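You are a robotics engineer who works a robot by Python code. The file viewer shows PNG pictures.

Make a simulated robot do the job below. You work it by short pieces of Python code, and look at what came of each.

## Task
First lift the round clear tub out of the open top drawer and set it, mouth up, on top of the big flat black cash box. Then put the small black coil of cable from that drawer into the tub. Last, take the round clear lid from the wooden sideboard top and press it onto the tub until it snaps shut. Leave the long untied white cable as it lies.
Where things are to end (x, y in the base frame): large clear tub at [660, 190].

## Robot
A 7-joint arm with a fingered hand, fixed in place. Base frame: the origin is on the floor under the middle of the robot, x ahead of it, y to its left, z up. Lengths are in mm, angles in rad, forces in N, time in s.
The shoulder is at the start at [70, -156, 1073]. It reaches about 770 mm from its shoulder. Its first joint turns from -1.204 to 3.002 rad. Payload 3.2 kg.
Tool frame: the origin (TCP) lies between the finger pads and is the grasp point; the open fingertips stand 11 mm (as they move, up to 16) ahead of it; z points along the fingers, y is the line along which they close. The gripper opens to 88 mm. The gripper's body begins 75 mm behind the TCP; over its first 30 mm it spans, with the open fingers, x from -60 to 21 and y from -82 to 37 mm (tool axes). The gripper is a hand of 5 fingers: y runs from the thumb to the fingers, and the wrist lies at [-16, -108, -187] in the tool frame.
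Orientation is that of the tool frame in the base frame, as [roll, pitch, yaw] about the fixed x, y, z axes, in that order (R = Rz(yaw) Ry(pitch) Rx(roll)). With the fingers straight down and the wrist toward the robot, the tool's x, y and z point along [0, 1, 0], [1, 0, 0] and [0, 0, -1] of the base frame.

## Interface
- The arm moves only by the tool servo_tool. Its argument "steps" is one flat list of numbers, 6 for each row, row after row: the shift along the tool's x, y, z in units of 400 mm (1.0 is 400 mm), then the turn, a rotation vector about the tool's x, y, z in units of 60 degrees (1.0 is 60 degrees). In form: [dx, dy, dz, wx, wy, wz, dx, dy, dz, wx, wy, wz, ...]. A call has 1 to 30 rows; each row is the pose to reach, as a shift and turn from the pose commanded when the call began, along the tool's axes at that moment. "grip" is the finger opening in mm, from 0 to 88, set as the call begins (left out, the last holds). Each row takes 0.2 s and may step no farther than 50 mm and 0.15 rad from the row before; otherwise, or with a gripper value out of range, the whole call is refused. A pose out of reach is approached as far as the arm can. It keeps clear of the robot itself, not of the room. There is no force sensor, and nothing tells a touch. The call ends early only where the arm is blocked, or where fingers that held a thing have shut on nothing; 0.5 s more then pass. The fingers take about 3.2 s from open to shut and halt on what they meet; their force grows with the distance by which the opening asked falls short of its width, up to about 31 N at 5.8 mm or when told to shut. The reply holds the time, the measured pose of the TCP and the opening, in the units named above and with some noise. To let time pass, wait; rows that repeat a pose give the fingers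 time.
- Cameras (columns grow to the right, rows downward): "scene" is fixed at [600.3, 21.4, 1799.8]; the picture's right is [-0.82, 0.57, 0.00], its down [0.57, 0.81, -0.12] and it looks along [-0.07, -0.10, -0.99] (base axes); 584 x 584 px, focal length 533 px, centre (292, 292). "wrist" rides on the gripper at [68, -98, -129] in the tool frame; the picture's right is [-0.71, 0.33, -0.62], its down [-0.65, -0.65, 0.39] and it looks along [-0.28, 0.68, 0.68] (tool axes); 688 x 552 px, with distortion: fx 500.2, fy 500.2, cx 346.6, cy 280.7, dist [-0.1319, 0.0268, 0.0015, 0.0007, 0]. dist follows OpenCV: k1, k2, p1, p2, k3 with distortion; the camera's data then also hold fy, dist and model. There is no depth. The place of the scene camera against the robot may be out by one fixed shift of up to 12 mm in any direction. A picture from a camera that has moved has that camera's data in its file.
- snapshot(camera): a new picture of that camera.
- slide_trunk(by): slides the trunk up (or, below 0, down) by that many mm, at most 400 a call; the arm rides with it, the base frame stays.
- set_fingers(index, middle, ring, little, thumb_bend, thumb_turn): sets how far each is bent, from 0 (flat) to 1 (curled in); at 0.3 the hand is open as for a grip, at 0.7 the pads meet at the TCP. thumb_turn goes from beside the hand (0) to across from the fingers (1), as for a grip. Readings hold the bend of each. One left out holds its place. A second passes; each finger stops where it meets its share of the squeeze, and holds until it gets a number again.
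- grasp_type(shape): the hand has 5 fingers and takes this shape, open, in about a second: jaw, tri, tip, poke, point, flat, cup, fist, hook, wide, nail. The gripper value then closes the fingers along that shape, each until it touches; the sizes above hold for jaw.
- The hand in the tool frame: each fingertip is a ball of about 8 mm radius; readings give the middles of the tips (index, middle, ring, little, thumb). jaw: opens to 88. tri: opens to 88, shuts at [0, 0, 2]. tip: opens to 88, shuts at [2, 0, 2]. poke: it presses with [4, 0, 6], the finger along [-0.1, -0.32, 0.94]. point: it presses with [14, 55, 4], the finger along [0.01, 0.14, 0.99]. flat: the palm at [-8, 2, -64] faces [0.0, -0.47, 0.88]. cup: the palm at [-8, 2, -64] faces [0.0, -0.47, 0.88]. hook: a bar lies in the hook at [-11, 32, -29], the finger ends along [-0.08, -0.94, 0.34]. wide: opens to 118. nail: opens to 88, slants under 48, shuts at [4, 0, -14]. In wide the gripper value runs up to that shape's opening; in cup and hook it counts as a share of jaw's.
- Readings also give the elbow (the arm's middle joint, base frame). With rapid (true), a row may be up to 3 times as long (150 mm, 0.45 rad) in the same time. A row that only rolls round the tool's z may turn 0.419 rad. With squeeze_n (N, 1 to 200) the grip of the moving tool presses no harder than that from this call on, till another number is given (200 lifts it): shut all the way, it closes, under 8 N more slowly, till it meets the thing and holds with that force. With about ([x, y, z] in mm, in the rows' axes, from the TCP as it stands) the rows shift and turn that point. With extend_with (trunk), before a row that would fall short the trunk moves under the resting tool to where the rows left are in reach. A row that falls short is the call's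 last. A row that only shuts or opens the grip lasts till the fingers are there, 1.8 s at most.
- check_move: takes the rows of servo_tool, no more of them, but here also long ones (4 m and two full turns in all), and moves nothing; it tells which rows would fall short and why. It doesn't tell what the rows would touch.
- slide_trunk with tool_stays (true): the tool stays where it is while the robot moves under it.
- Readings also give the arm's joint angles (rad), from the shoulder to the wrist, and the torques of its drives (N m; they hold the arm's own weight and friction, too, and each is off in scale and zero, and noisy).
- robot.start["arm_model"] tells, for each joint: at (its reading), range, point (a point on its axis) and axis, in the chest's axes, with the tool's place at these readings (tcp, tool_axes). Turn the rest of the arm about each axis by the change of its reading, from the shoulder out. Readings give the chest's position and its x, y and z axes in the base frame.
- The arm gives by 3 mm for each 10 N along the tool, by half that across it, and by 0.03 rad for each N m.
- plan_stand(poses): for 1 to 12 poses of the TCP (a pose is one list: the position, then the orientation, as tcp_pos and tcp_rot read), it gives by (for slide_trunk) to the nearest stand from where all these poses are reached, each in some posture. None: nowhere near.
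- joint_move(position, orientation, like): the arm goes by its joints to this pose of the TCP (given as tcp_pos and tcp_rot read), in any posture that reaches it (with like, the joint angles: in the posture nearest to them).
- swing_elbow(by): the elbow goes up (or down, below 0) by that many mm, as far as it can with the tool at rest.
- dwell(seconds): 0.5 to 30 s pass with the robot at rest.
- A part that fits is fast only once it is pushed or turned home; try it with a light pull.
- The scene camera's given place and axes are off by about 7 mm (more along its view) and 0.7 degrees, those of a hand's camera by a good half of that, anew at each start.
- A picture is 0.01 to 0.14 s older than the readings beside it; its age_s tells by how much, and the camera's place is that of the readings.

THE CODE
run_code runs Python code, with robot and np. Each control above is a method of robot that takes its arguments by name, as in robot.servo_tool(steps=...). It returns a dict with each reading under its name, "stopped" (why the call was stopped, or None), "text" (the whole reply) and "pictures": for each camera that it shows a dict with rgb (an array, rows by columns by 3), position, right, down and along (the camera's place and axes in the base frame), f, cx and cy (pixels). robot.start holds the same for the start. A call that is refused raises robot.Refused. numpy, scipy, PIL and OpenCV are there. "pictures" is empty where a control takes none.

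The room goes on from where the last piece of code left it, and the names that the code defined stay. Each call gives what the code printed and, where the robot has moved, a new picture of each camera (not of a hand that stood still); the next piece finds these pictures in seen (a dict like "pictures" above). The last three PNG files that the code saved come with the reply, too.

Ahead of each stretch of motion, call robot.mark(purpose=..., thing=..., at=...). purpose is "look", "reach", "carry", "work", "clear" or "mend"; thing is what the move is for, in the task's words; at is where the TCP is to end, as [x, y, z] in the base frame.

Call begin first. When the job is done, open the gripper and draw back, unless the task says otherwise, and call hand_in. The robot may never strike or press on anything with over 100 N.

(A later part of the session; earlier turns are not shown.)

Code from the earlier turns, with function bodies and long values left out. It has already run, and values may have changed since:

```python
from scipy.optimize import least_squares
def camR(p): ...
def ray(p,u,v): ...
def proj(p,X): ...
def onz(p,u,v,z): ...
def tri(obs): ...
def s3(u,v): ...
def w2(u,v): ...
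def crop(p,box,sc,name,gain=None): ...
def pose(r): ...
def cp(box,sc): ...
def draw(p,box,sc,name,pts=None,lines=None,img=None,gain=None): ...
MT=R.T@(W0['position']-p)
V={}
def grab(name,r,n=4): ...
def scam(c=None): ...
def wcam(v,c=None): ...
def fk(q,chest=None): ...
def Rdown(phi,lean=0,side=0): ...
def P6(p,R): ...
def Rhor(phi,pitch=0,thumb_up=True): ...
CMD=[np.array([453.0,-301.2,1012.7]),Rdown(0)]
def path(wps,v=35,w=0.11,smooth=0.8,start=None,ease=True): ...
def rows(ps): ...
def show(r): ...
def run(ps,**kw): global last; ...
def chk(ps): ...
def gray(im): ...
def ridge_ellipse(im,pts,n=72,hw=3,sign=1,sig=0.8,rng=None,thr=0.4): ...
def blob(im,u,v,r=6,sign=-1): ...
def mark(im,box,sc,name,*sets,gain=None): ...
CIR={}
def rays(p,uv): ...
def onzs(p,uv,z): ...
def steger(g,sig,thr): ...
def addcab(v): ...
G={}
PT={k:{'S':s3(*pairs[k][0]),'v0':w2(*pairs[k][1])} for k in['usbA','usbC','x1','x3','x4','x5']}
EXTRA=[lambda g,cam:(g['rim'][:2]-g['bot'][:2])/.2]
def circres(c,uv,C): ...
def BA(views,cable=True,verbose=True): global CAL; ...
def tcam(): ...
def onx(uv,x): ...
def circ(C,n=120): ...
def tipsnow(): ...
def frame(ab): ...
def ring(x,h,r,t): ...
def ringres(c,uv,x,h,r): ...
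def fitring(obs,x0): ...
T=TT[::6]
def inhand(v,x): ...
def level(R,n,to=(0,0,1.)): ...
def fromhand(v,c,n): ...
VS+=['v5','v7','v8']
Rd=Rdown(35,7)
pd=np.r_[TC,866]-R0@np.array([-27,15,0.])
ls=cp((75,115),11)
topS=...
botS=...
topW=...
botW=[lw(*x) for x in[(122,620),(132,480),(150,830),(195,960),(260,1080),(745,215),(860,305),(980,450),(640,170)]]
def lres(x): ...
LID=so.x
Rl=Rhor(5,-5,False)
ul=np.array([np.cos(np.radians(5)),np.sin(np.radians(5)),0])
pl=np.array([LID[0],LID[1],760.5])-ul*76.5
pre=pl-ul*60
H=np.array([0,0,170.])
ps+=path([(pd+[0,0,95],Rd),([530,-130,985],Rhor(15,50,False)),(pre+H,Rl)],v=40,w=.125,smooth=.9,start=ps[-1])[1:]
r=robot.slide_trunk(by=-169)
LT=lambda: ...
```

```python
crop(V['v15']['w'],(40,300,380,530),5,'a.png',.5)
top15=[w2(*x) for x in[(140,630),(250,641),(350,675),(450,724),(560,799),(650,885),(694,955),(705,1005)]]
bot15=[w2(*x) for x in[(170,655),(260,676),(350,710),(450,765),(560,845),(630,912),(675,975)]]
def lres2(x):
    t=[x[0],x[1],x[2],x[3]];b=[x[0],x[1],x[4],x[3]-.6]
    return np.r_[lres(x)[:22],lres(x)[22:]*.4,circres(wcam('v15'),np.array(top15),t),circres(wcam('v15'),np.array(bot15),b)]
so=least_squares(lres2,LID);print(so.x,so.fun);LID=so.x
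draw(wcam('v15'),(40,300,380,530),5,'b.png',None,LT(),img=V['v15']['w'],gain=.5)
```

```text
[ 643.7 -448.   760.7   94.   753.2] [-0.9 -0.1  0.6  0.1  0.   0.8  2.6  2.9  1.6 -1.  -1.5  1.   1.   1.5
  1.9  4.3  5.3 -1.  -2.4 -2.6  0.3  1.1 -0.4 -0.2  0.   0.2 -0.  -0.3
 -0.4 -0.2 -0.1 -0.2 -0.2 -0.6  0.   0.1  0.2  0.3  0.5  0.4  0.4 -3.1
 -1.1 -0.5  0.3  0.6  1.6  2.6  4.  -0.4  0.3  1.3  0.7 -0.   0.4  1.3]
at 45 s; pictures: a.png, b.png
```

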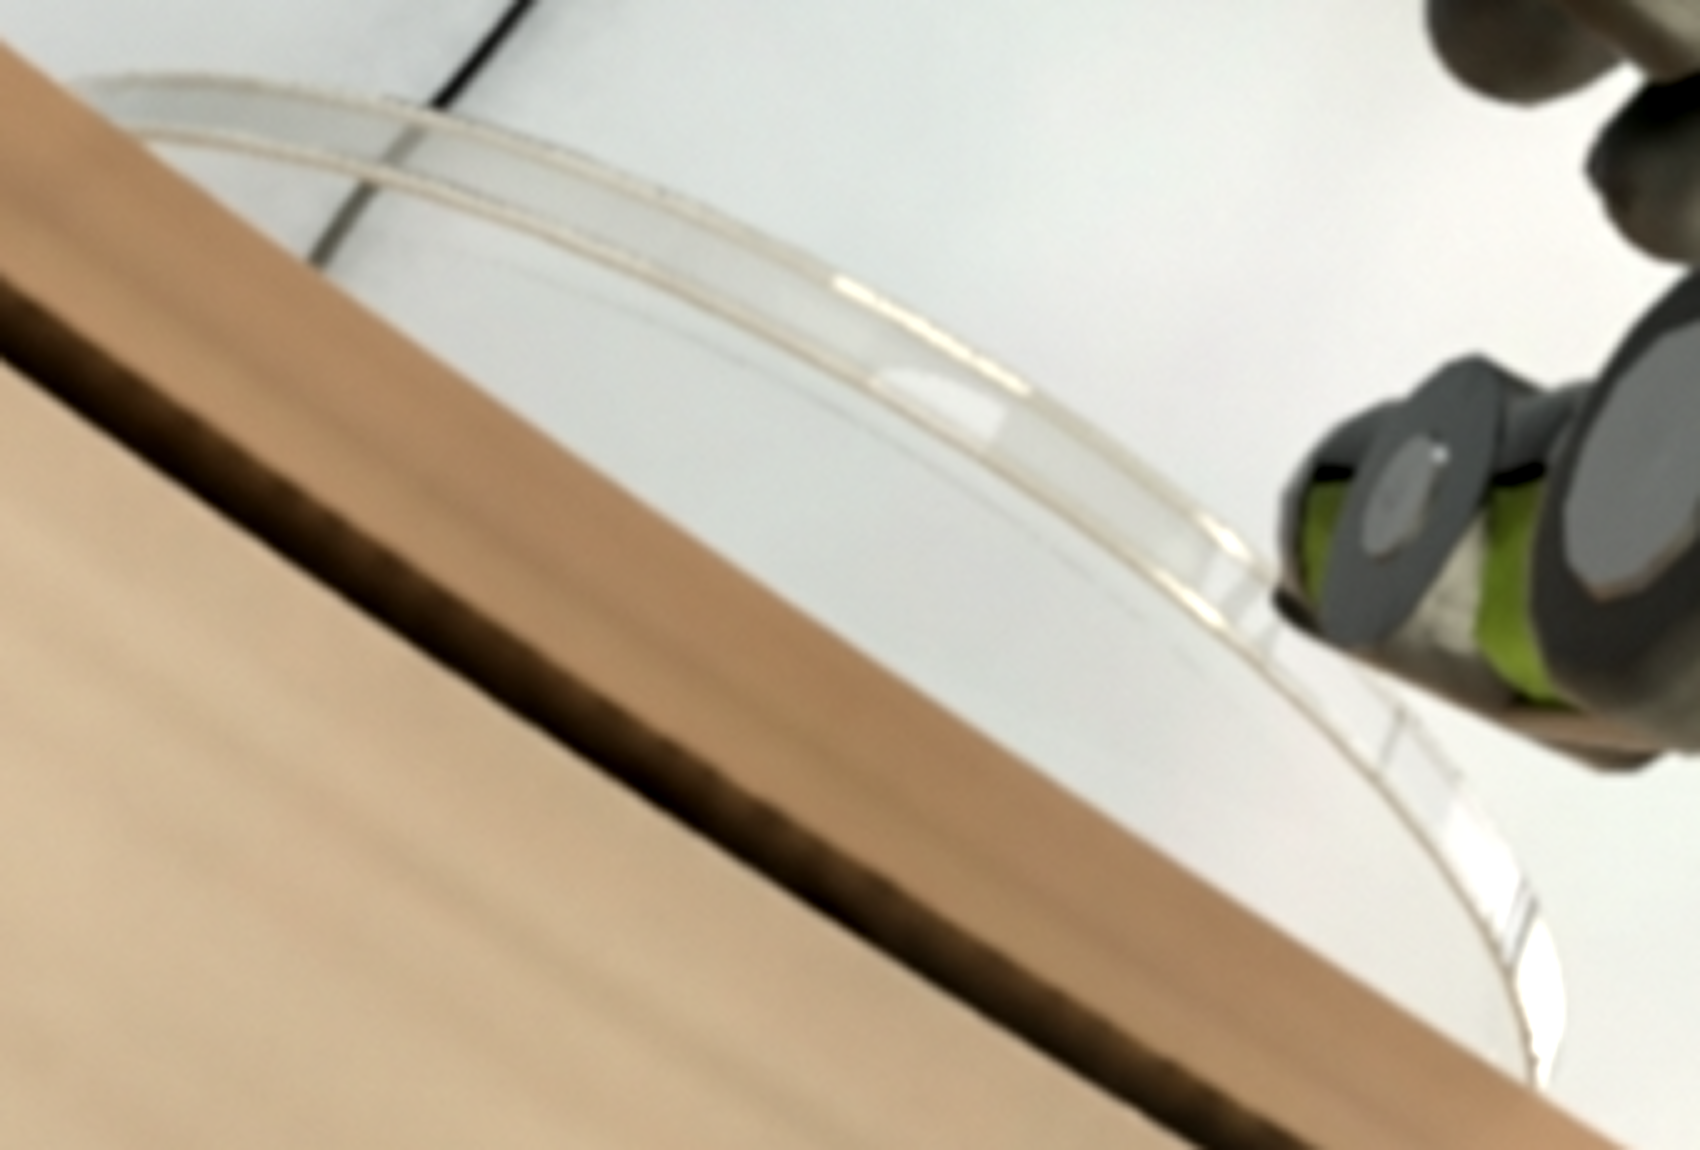

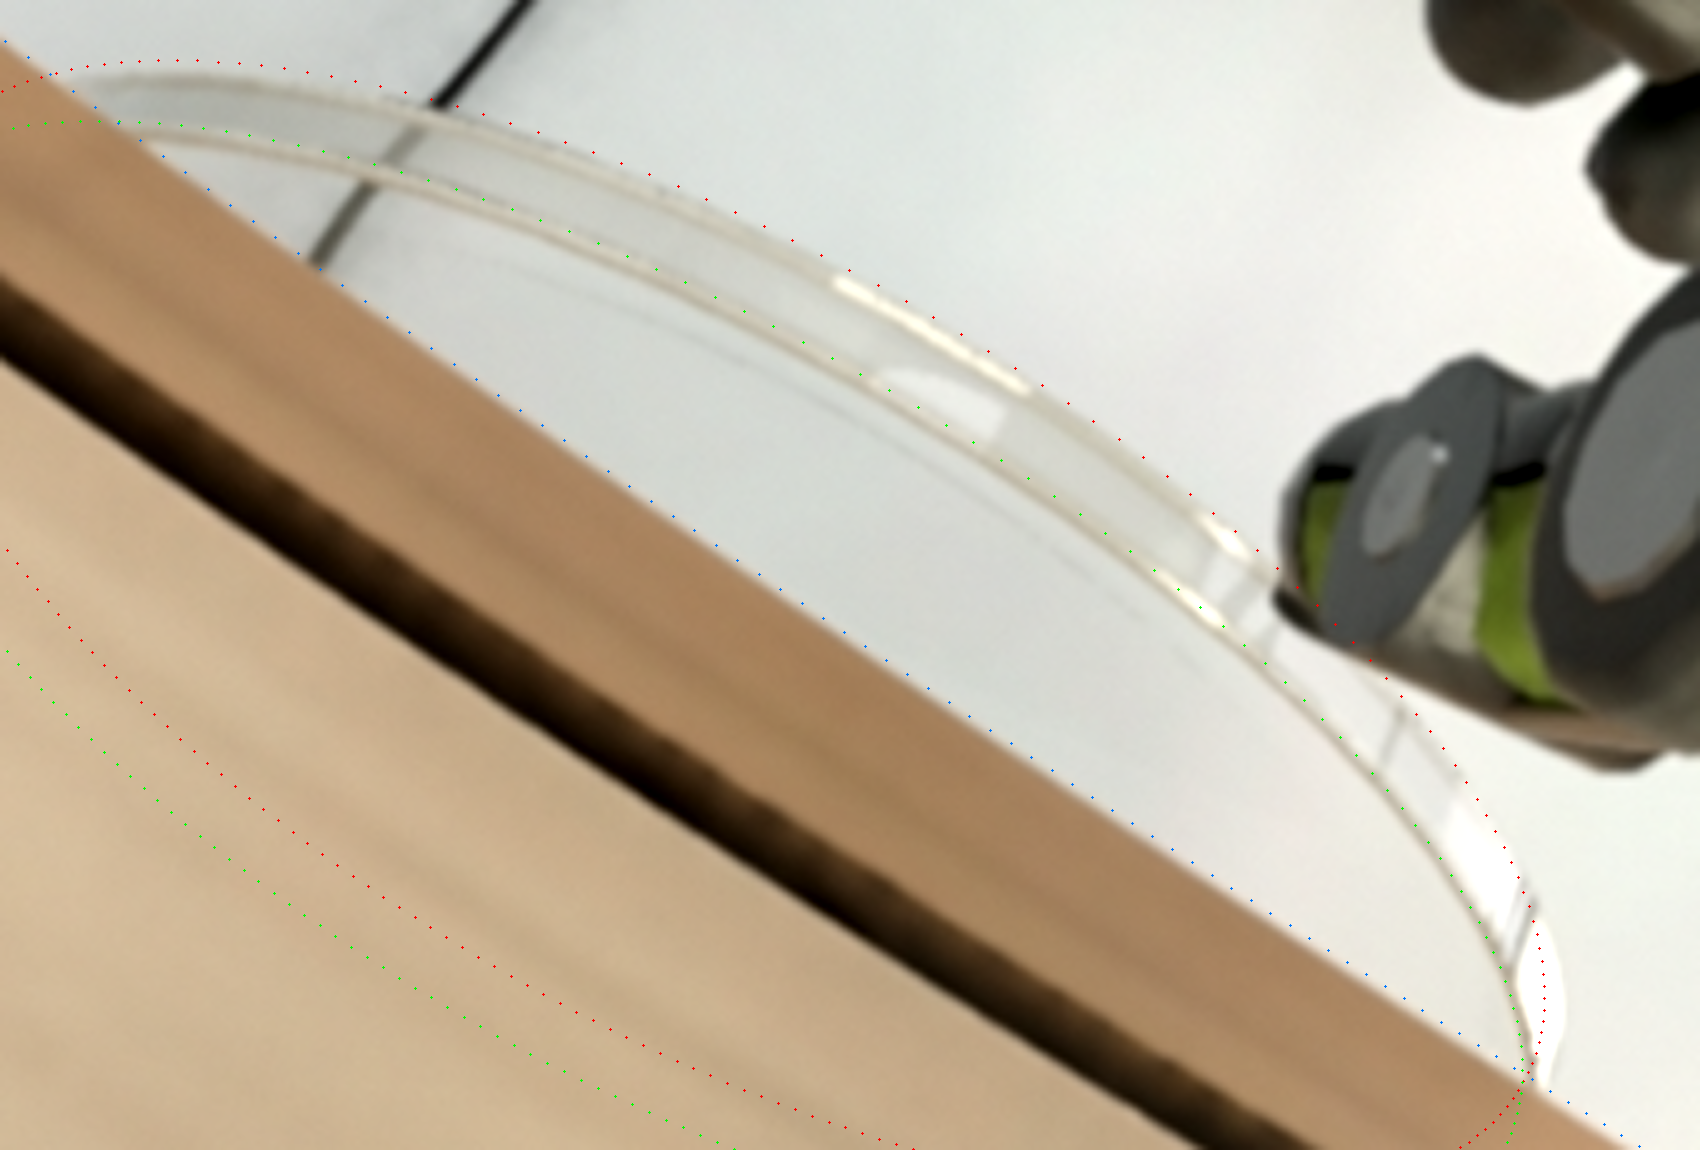

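```python
k15=cp((40,300),5)
CIR['lidt']={'S':np.array(topS),'v0':np.array(topW),'v15':np.array([k15(*x) for x in[(170,72),(330,85),(520,128),(700,203),(860,281),(1030,385),(1220,516),(1400,706),(1500,848),(1555,955),(1566,1020)]])}
CIR['lidb']={'S':np.array(botS),'v0':np.array(botW),'v15':np.array([k15(*x) for x in[(170,136),(300,157),(450,199),(600,256),(750,323),(900,401),(1050,496),(1190,598),(1330,722),(1440,855),(1505,970),(1530,1055)]])}
G['lidt']=np.array([644,-448,761,93.8]);G['lidb']=np.array([644,-448,753,93.2])
EXTRA.append(lambda g,cam:np.r_[(g['lidt'][:2]-g['lidb'][:2])/.2,(g['lidt'][3]-g['lidb'][3]-.4)/.6])
def edgeres(g,cam):
    z=g['lidb'][2];A=onzs(cam['S'],[ls(560,0),ls(1320,1095)],z);B=onzs(cam['v15'],[k15(0,40),k15(800,605),k15(1630,1145)],z)
    return np.r_[(B[:,0]-np.interp(B[:,1],A[:,1],A[:,0]))/1.,(g['zc'][0]-1.6-z)/1.]
EXTRA.append(edgeres)
PT['flc']={'v9':(271,104),'v8':w2(297,468)}
VS+=['v15','v9'];BA(VS,verbose=False)
for k in['lidt','lidb','rim2','bot2','boxf','zc','cal','dv15','dv0']:print(k,G[k])
LID=np.r_[G['lidt'],G['lidb'][2]];print(onzs(scam(),[ls(560,0),ls(1320,1095)],LID[4]))
draw(wcam('v15'),(40,300,380,530),4,'b.png',None,LT(),img=V['v15']['w'],gain=.5)
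```

```text
lidt [ 643.8 -448.3  759.1   94.3]
lidb [ 643.7 -448.2  751.9   93.5]
rim2 [659.3 190.2 903.8  88.9]
bot2 [659.3 190.1 849.3  68.5]
boxf [527.6  68.5 848.3]
zc [754.9]
cal [-4.4 -2.5  8.4 17.3  4.2 -5.7 -4.5 -1.4  3.2  2.2 -4.3 -3.2]
dv15 [ 0.3  0.4 -0.1 -0.6 -0.2  0.4]
dv0 [-0.3 -1.5  0.2 -1.   1.1 -1.4]
[[ 586.2 -566.5  751.9]
 [ 587.3 -311.   751.9]]
at 45 s; pictures: b.png
```

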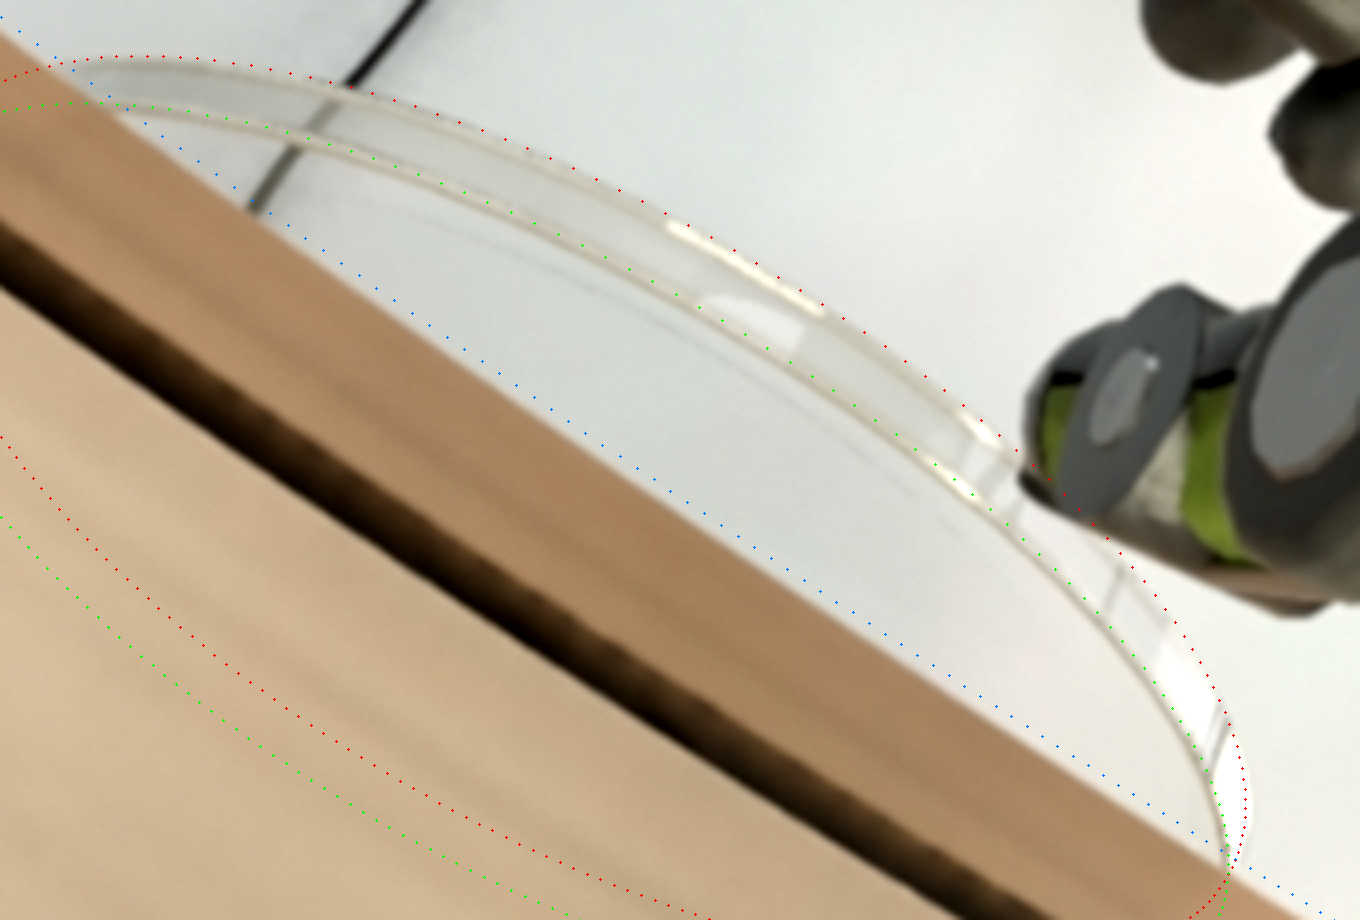

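```python
pl=np.array([LID[0],LID[1]-.8,758.7])-ul*78.8;print(pl)
robot.mark(purpose='reach',thing='round clear lid',at=[float(x) for x in pl])
ps=path([(pl-ul*30+[0,0,-1.5],Rl),(pl,Rl)],v=13)
r=run(ps,grip=38,squeeze_n=25)
grab('v16',r)
draw(wcam('v16'),(130,150,580,550),3,'a.png',None,LT()[:2],img=V['v16']['w'],gain=.5)
crop(V['v16']['s'],(70,90,250,240),7,'b.png');
```

```text
[ 565.3 -455.9  758.7]
stopped None t 47.1 pos [ 565.7 -455.6  757.1] err [ 0.4  0.3 -1.6] roterr(mrad) [ 0.3 -3.5 -0.1] open 33.9
 q [1.375, 0.845, 0.272, 0.737, -0.773, 1.747, 0.503] tau [12.19, 2.05, 2.33, -3.42, 0.46, 0.69, -0.08] elbow [230.1, -335.1, 845.0] chest [-0.1, -0.9, 904.7]
 bend [0.55, 0.53, 0.95, 0.96, 0.55, 1.0] tips [[8.7, 23.1, 3.3], [-8.6, 26.5, 4.0], [-27.9, -5.1, -47.5], [-42.2, -7.3, -52.6], [0.2, -27.0, 2.4]]
at 47 s; pictures: scene, wrist, a.png, b.png
```

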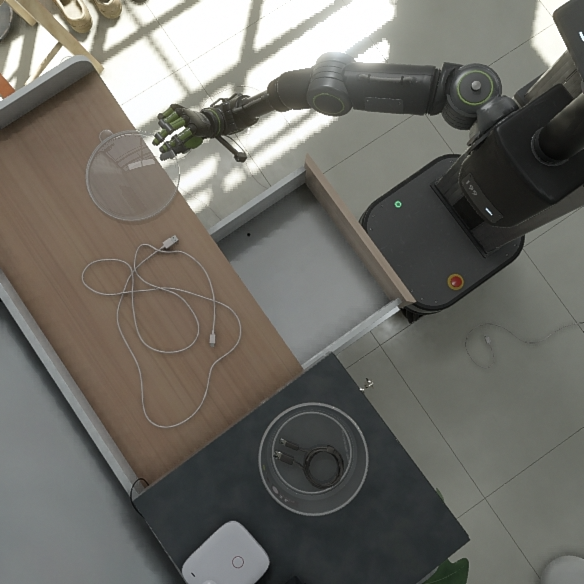

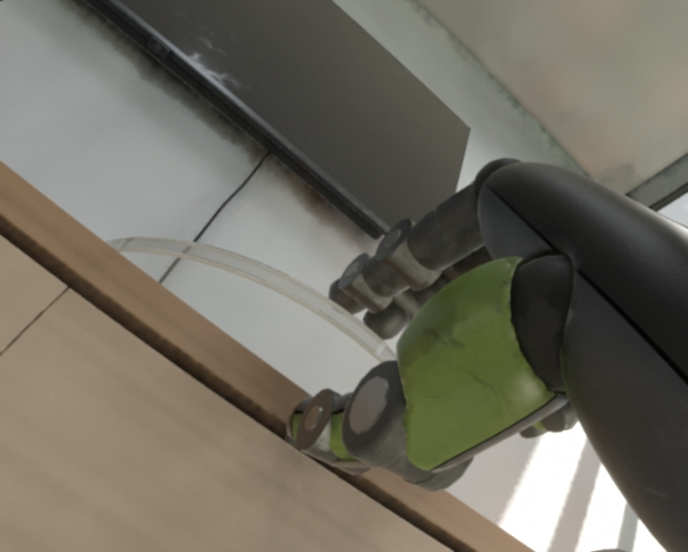

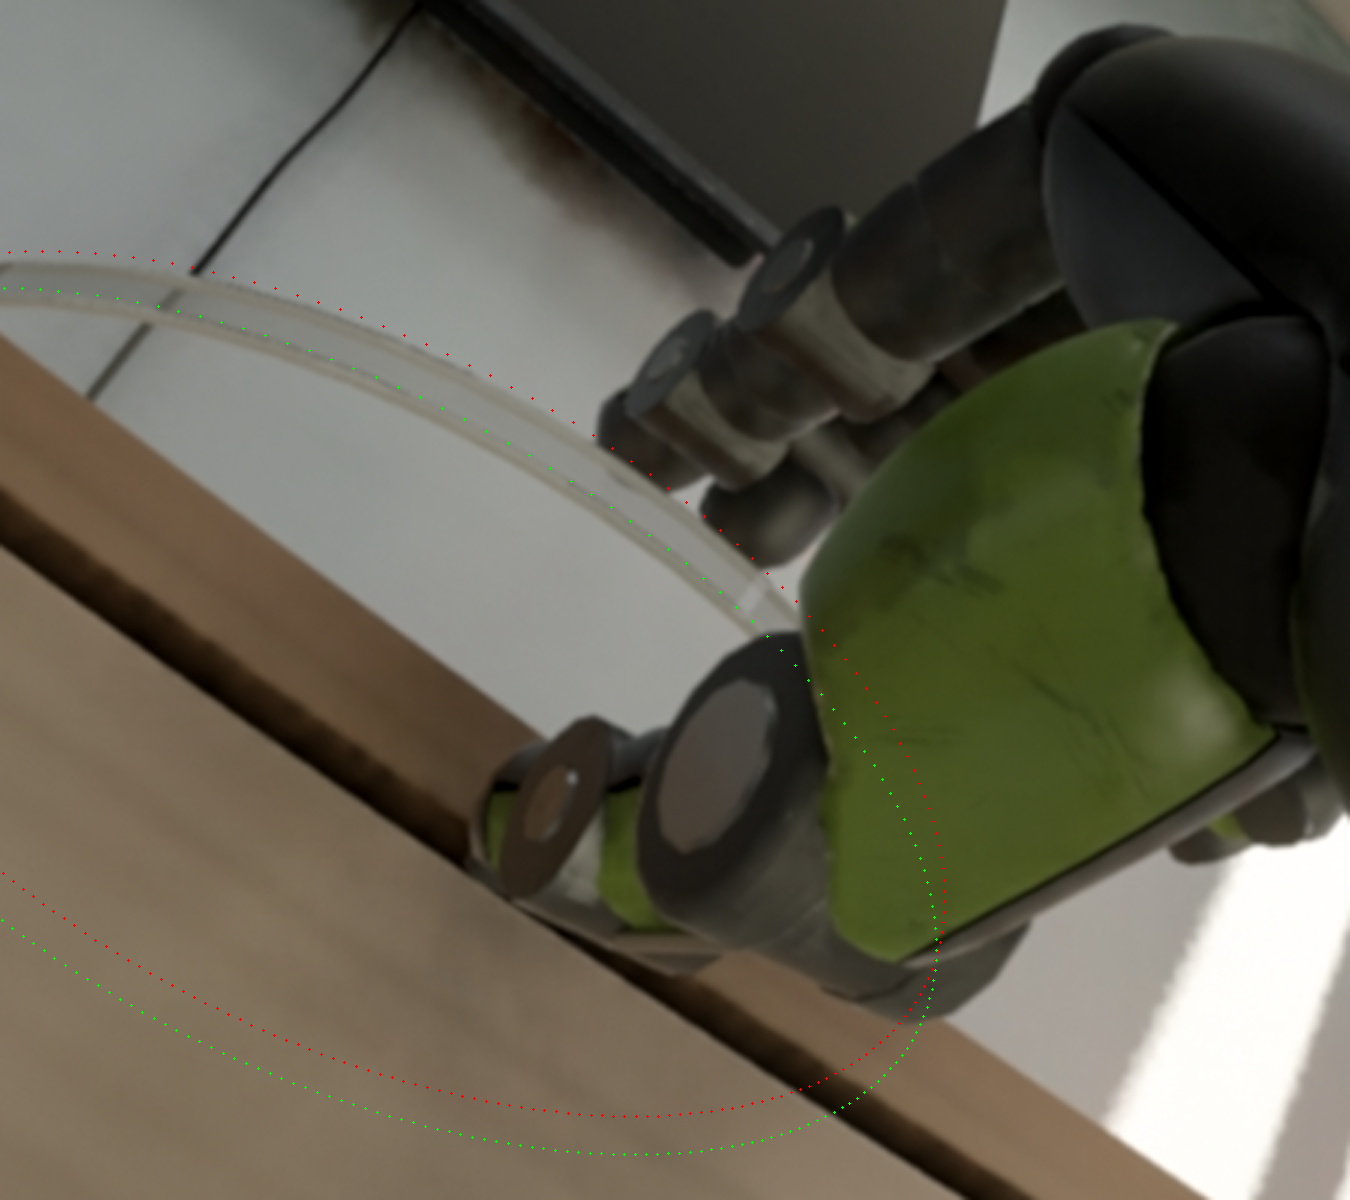

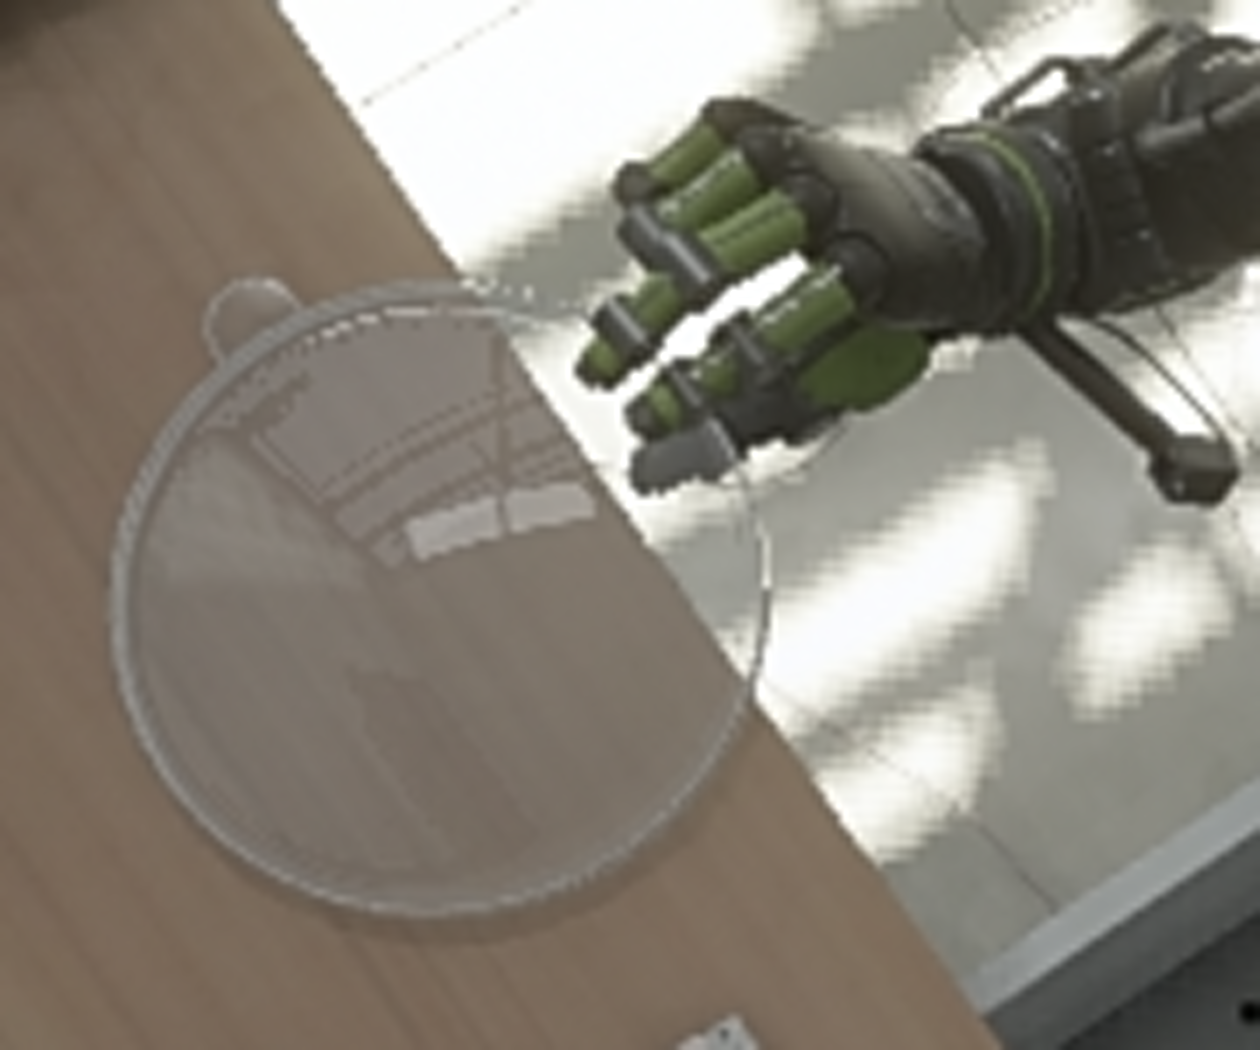

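```python
pl2=pl+[0.5,0,1.5]
r=run([(pl2,Rl)]*9,grip=0)
grab('v17',r)
draw(wcam('v17'),(80,150,530,550),3,'a.png',None,LT()[:2],img=V['v17']['w'],gain=.5)
crop(V['v17']['s'],(70,90,250,240),7,'b.png');print(tipsnow())
```

```text
stopped None t 50.1 pos [ 567.3 -455.5  759.8] err [ 1.5  0.4 -0.4] roterr(mrad) [-1.3 -7.7  1.9] open 0.0
 q [1.372, 0.845, 0.276, 0.73, -0.77, 1.747, 0.504] tau [10.83, 1.73, 2.38, -3.49, 0.4, 0.54, 0.03] elbow [233.6, -337.3, 846.9] chest [-0.3, -0.9, 904.7]
 bend [0.7, 0.69, 1.0, 1.0, 0.73, 1.0] tips [[7.6, 7.4, 0.7], [-8.2, 6.0, 3.9], [-27.9, -3.5, -53.8], [-41.8, -7.0, -60.0], [-0.9, -5.8, 1.1]]
[[  7.9   7.7   1.5]
 [ -8.5   5.4   4.9]
 [-27.5  -5.5 -54.1]
 [-40.2  -8.1 -58.5]
 [ -0.3  -6.4   1.6]]
at 50 s; pictures: scene, wrist, a.png, b.png
```

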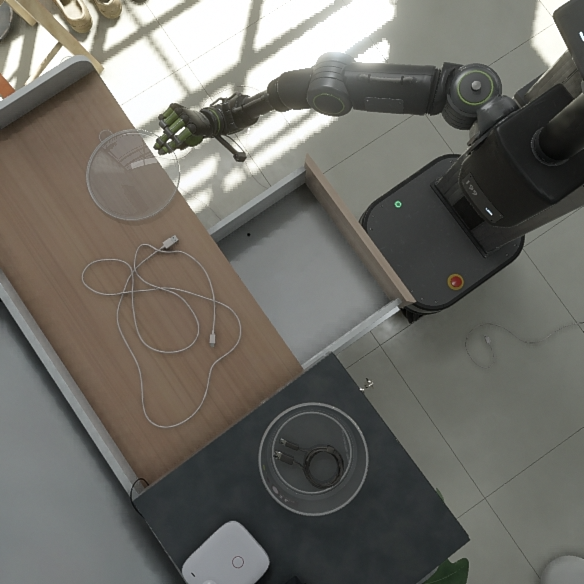

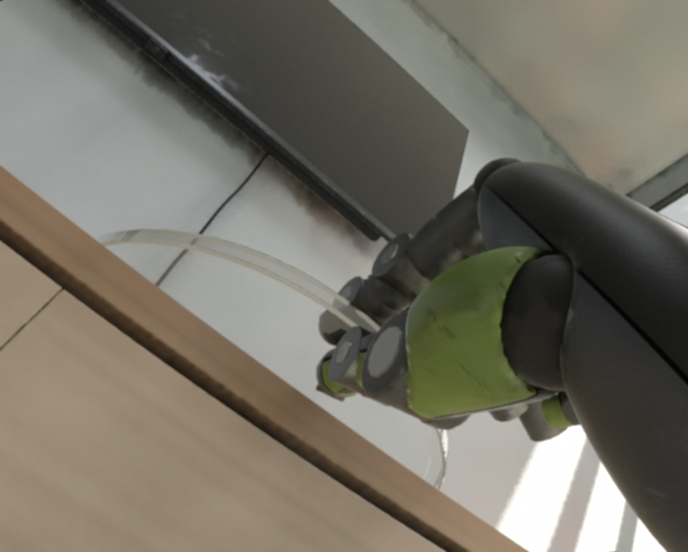

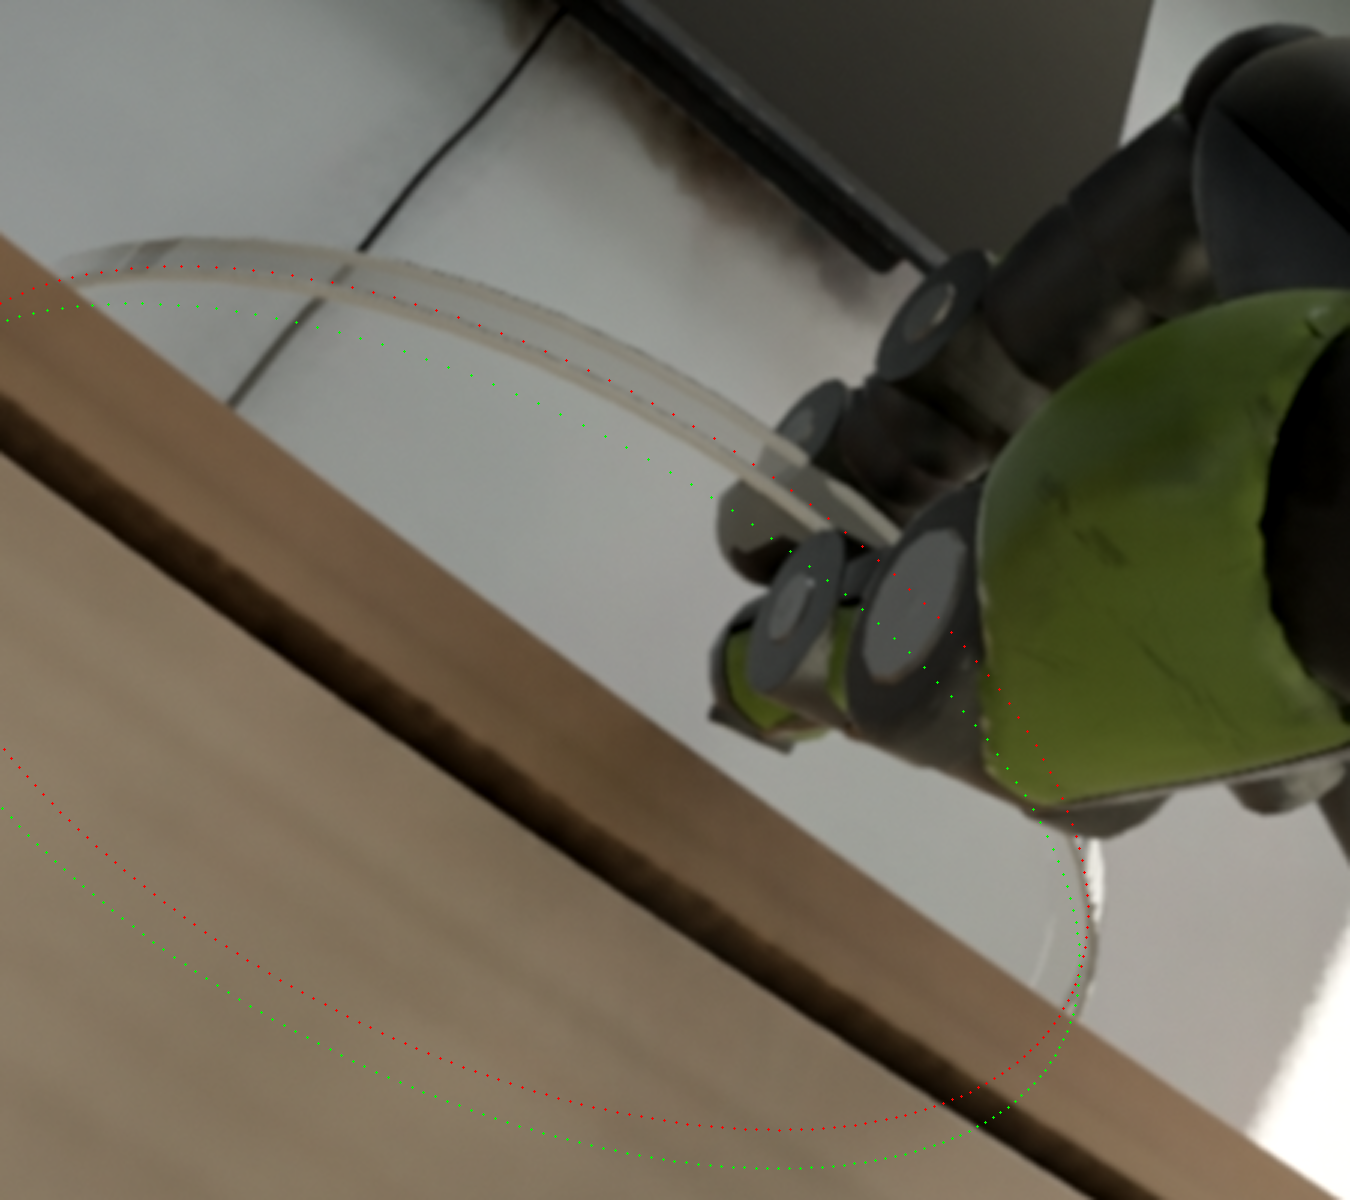

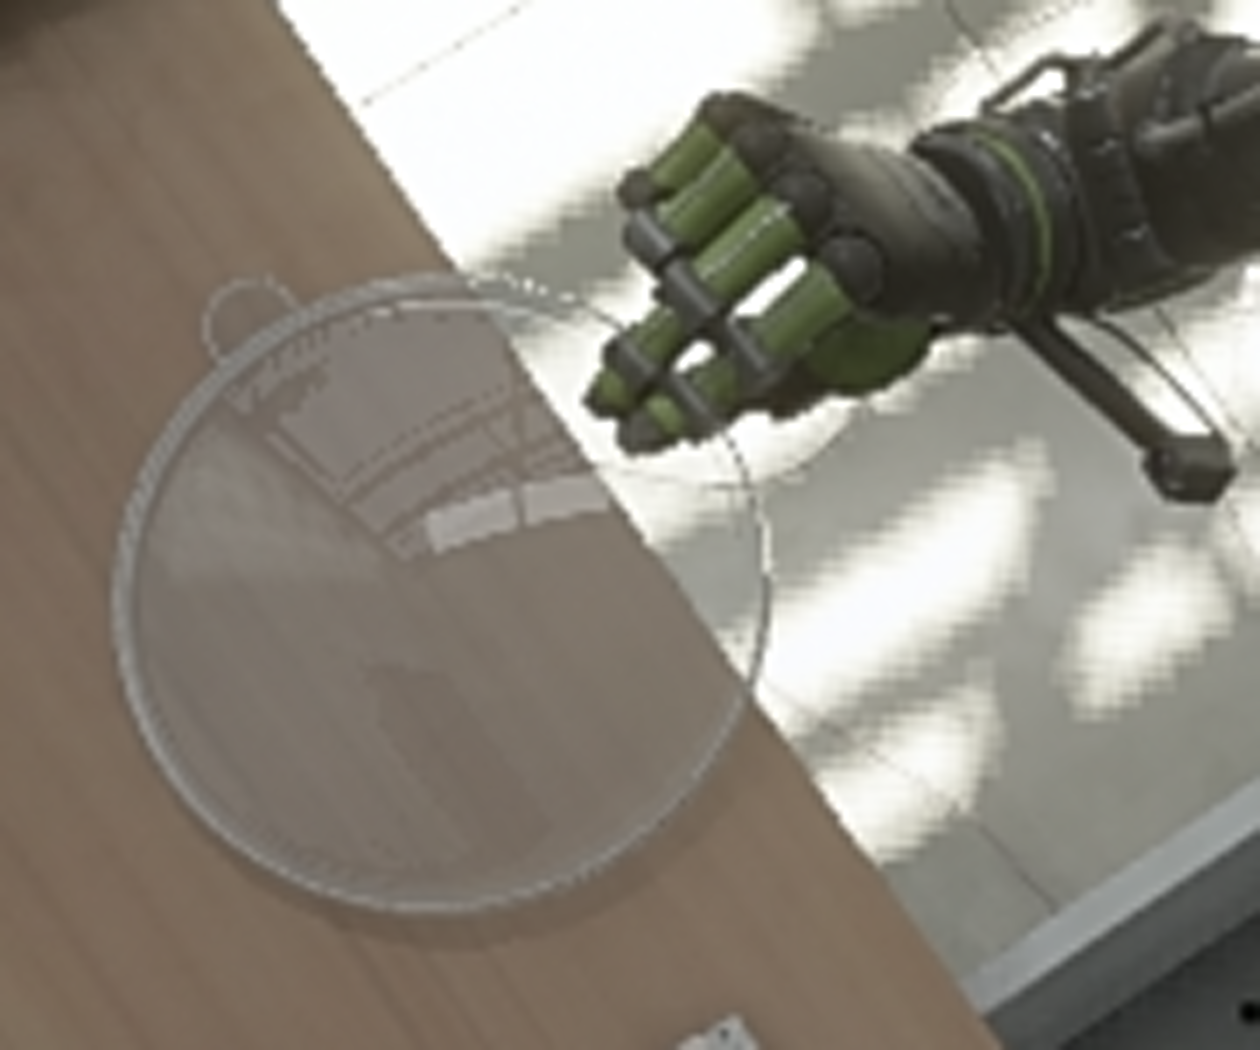

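```python
robot.mark(purpose='carry',thing='round clear lid',at=[557,181,908])
r=run([(pl2+[0,0,z],Rl) for z in(3,10,20,30,37,40)])
grab('v18',r)
LID_c=np.r_[LID[:3]];cl,nl=V['v17']['R'].T@(LID_c+[0,0,4]-V['v17']['p']),V['v17']['R'].T@[0,0,1.]
x18=fromhand('v18',cl,nl);RL=94.2;HL=7.3
draw(wcam('v18'),(0,0,688,552),2,'a.png',None,[ring(x18,0,RL,T),ring(x18,-HL,RL-.7,T)],img=V['v18']['w'],gain=.5)
draw(scam(),(60,90,240,240),7,'b.png',None,[ring(x18,0,RL,T),ring(x18,-HL,RL-.7,T)],img=V['v18']['s'])
```

```text
stopped None t 51.9 pos [ 566.9 -457.2  799. ] err [ 1.1 -1.3 -1.2] roterr(mrad) [ 0.1 -1.5 -0.1] open 0.0
 q [1.655, 0.922, 0.154, 0.955, -0.874, 1.73, 0.447] tau [11.31, -2.43, 3.06, -3.71, 0.5, 0.81, -0.04] elbow [225.4, -348.8, 888.0] chest [-0.1, -1.0, 904.7]
 bend [0.7, 0.7, 1.0, 1.0, 0.71, 1.0] tips [[7.6, 7.4, 0.7], [-8.2, 6.0, 3.9], [-28.1, -3.6, -55.4], [-42.4, -6.0, -60.5], [-1.2, -7.3, 1.8]]
at 52 s; pictures: scene, wrist, a.png, b.png
```

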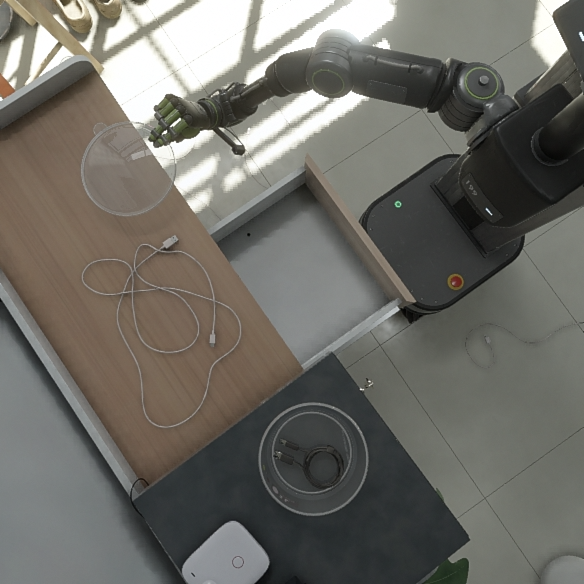

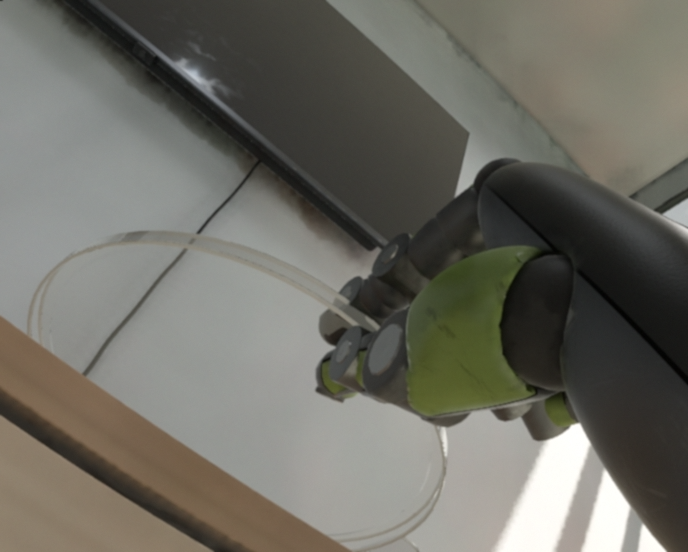

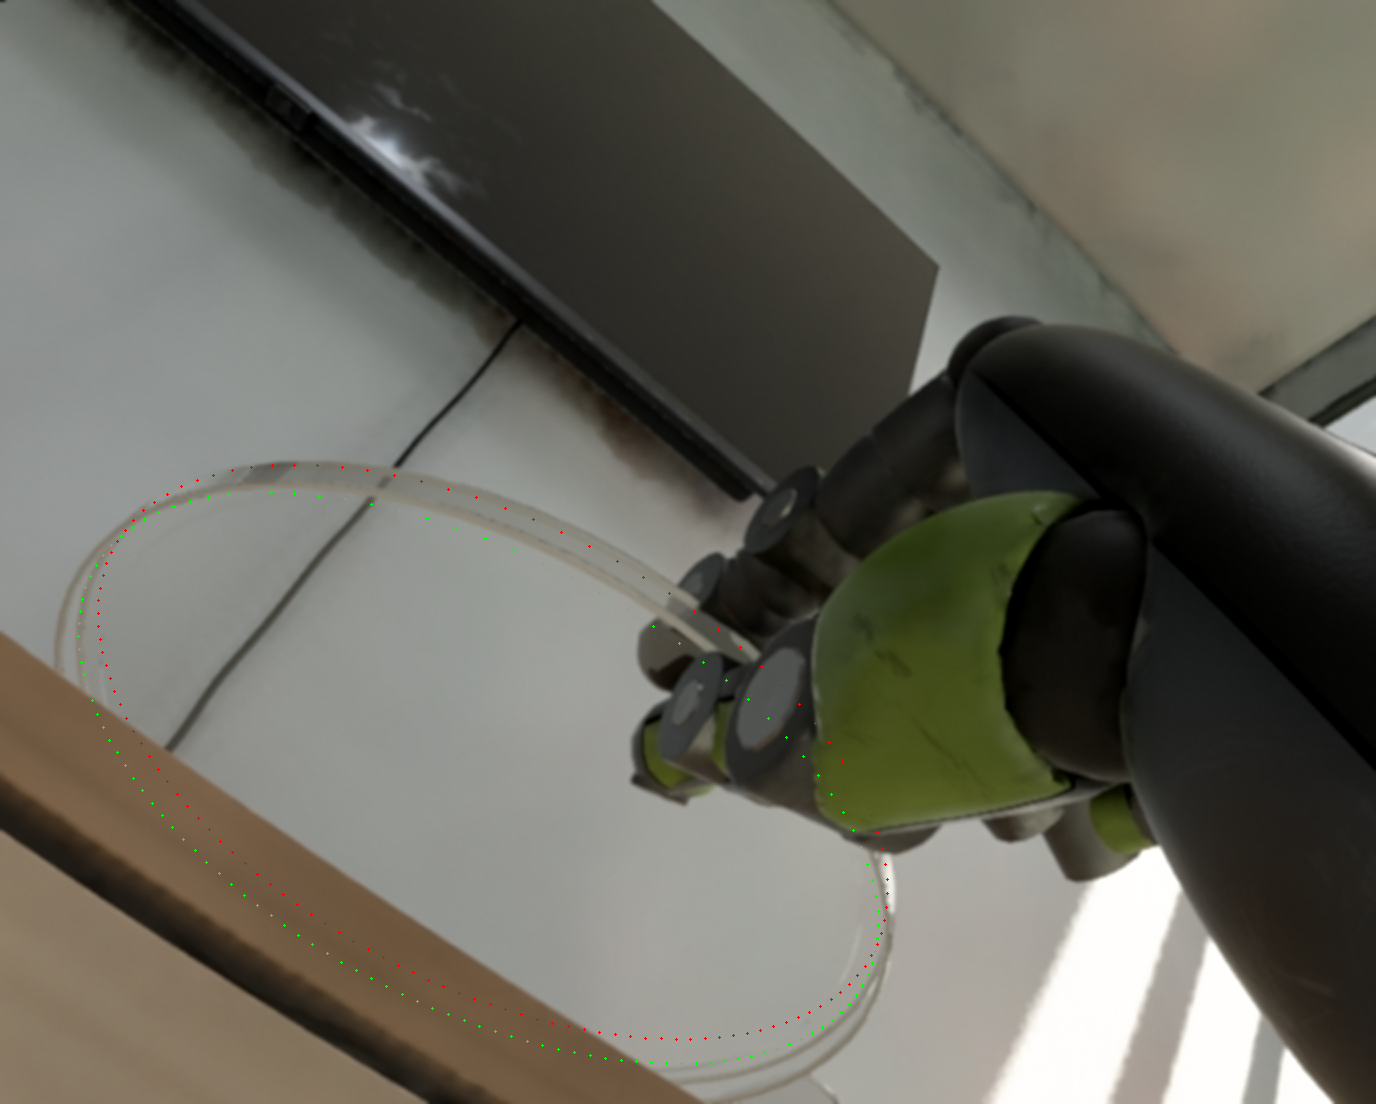

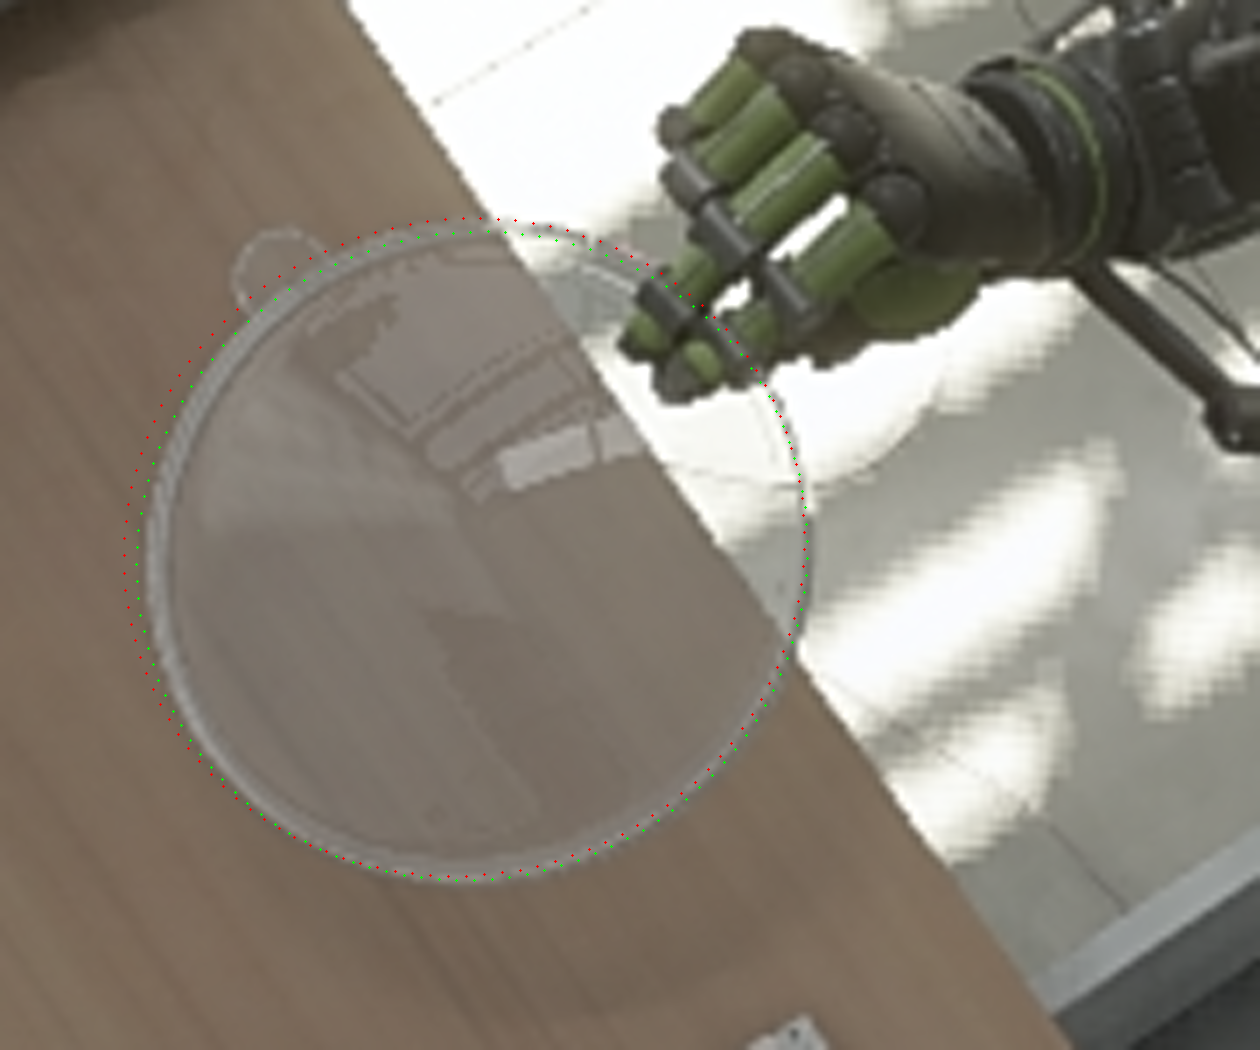

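```python
r=robot.slide_trunk(by=155);CMD[0]=CMD[0]+[0,0,155];show(r)
grab('v19',r)
bW=[w2(*x) for x in[(57,655),(70,590),(110,535),(200,497),(300,487),(400,497),(500,527),(600,578),(690,635),(880,880),(889,950),(860,1030),(800,1077),(720,1099)]]
tW=[w2(*x) for x in[(310,460),(410,468),(520,500),(620,548),(740,634),(78,660),(895,890),(700,1081),(790,1058)]]
x18=fitring([(wcam('v18'),tW,0,RL,1.5),(wcam('v18'),bW,-HL,RL-.7,1.5)],x18)
cl,nl=inhand('v18',x18);print(cl,nl*100)
x19=fromhand('v19',cl,nl)
draw(wcam('v19'),(0,200,500,552),3,'a.png',None,[ring(x19,0,RL,T),ring(x19,-HL,RL-.7,T)],img=V['v19']['w'],gain=.5)
draw(scam(),(40,60,220,210),7,'b.png',None,[ring(x19,0,RL,T),ring(x19,-HL,RL-.7,T)],img=V['v19']['s'])
```

```text
stopped None t 54.4 pos [ 566.3 -455.6  955.1] err [ 0.5  0.3 -0.1] roterr(mrad) [ 0.3 -3.5 -0.1] open 0.0
 q [1.672, 0.93, 0.157, 0.969, -0.892, 1.724, 0.438] tau [12.15, -1.58, 2.87, -3.19, 0.39, 0.68, -0.1] elbow [222.4, -351.8, 1048.5] chest [1.2, -2.2, 1058.1]
 bend [0.7, 0.7, 1.0, 1.0, 0.71, 1.0] tips [[7.6, 7.4, 0.7], [-10.1, 5.8, 3.5], [-27.9, -4.1, -56.1], [-42.4, -6.0, -60.5], [-1.2, -7.3, 1.8]]
centre [ 641.  -449.1  793.1] tilt deg [1.5 4.9] sd [0.6 0.3 0.3] [0.2 0.4] rms 0.5390403913952816
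[  1.5 -12.3  75. ] [-3.2 98.5 16.8]
at 54 s; pictures: scene, wrist, a.png, b.png
```

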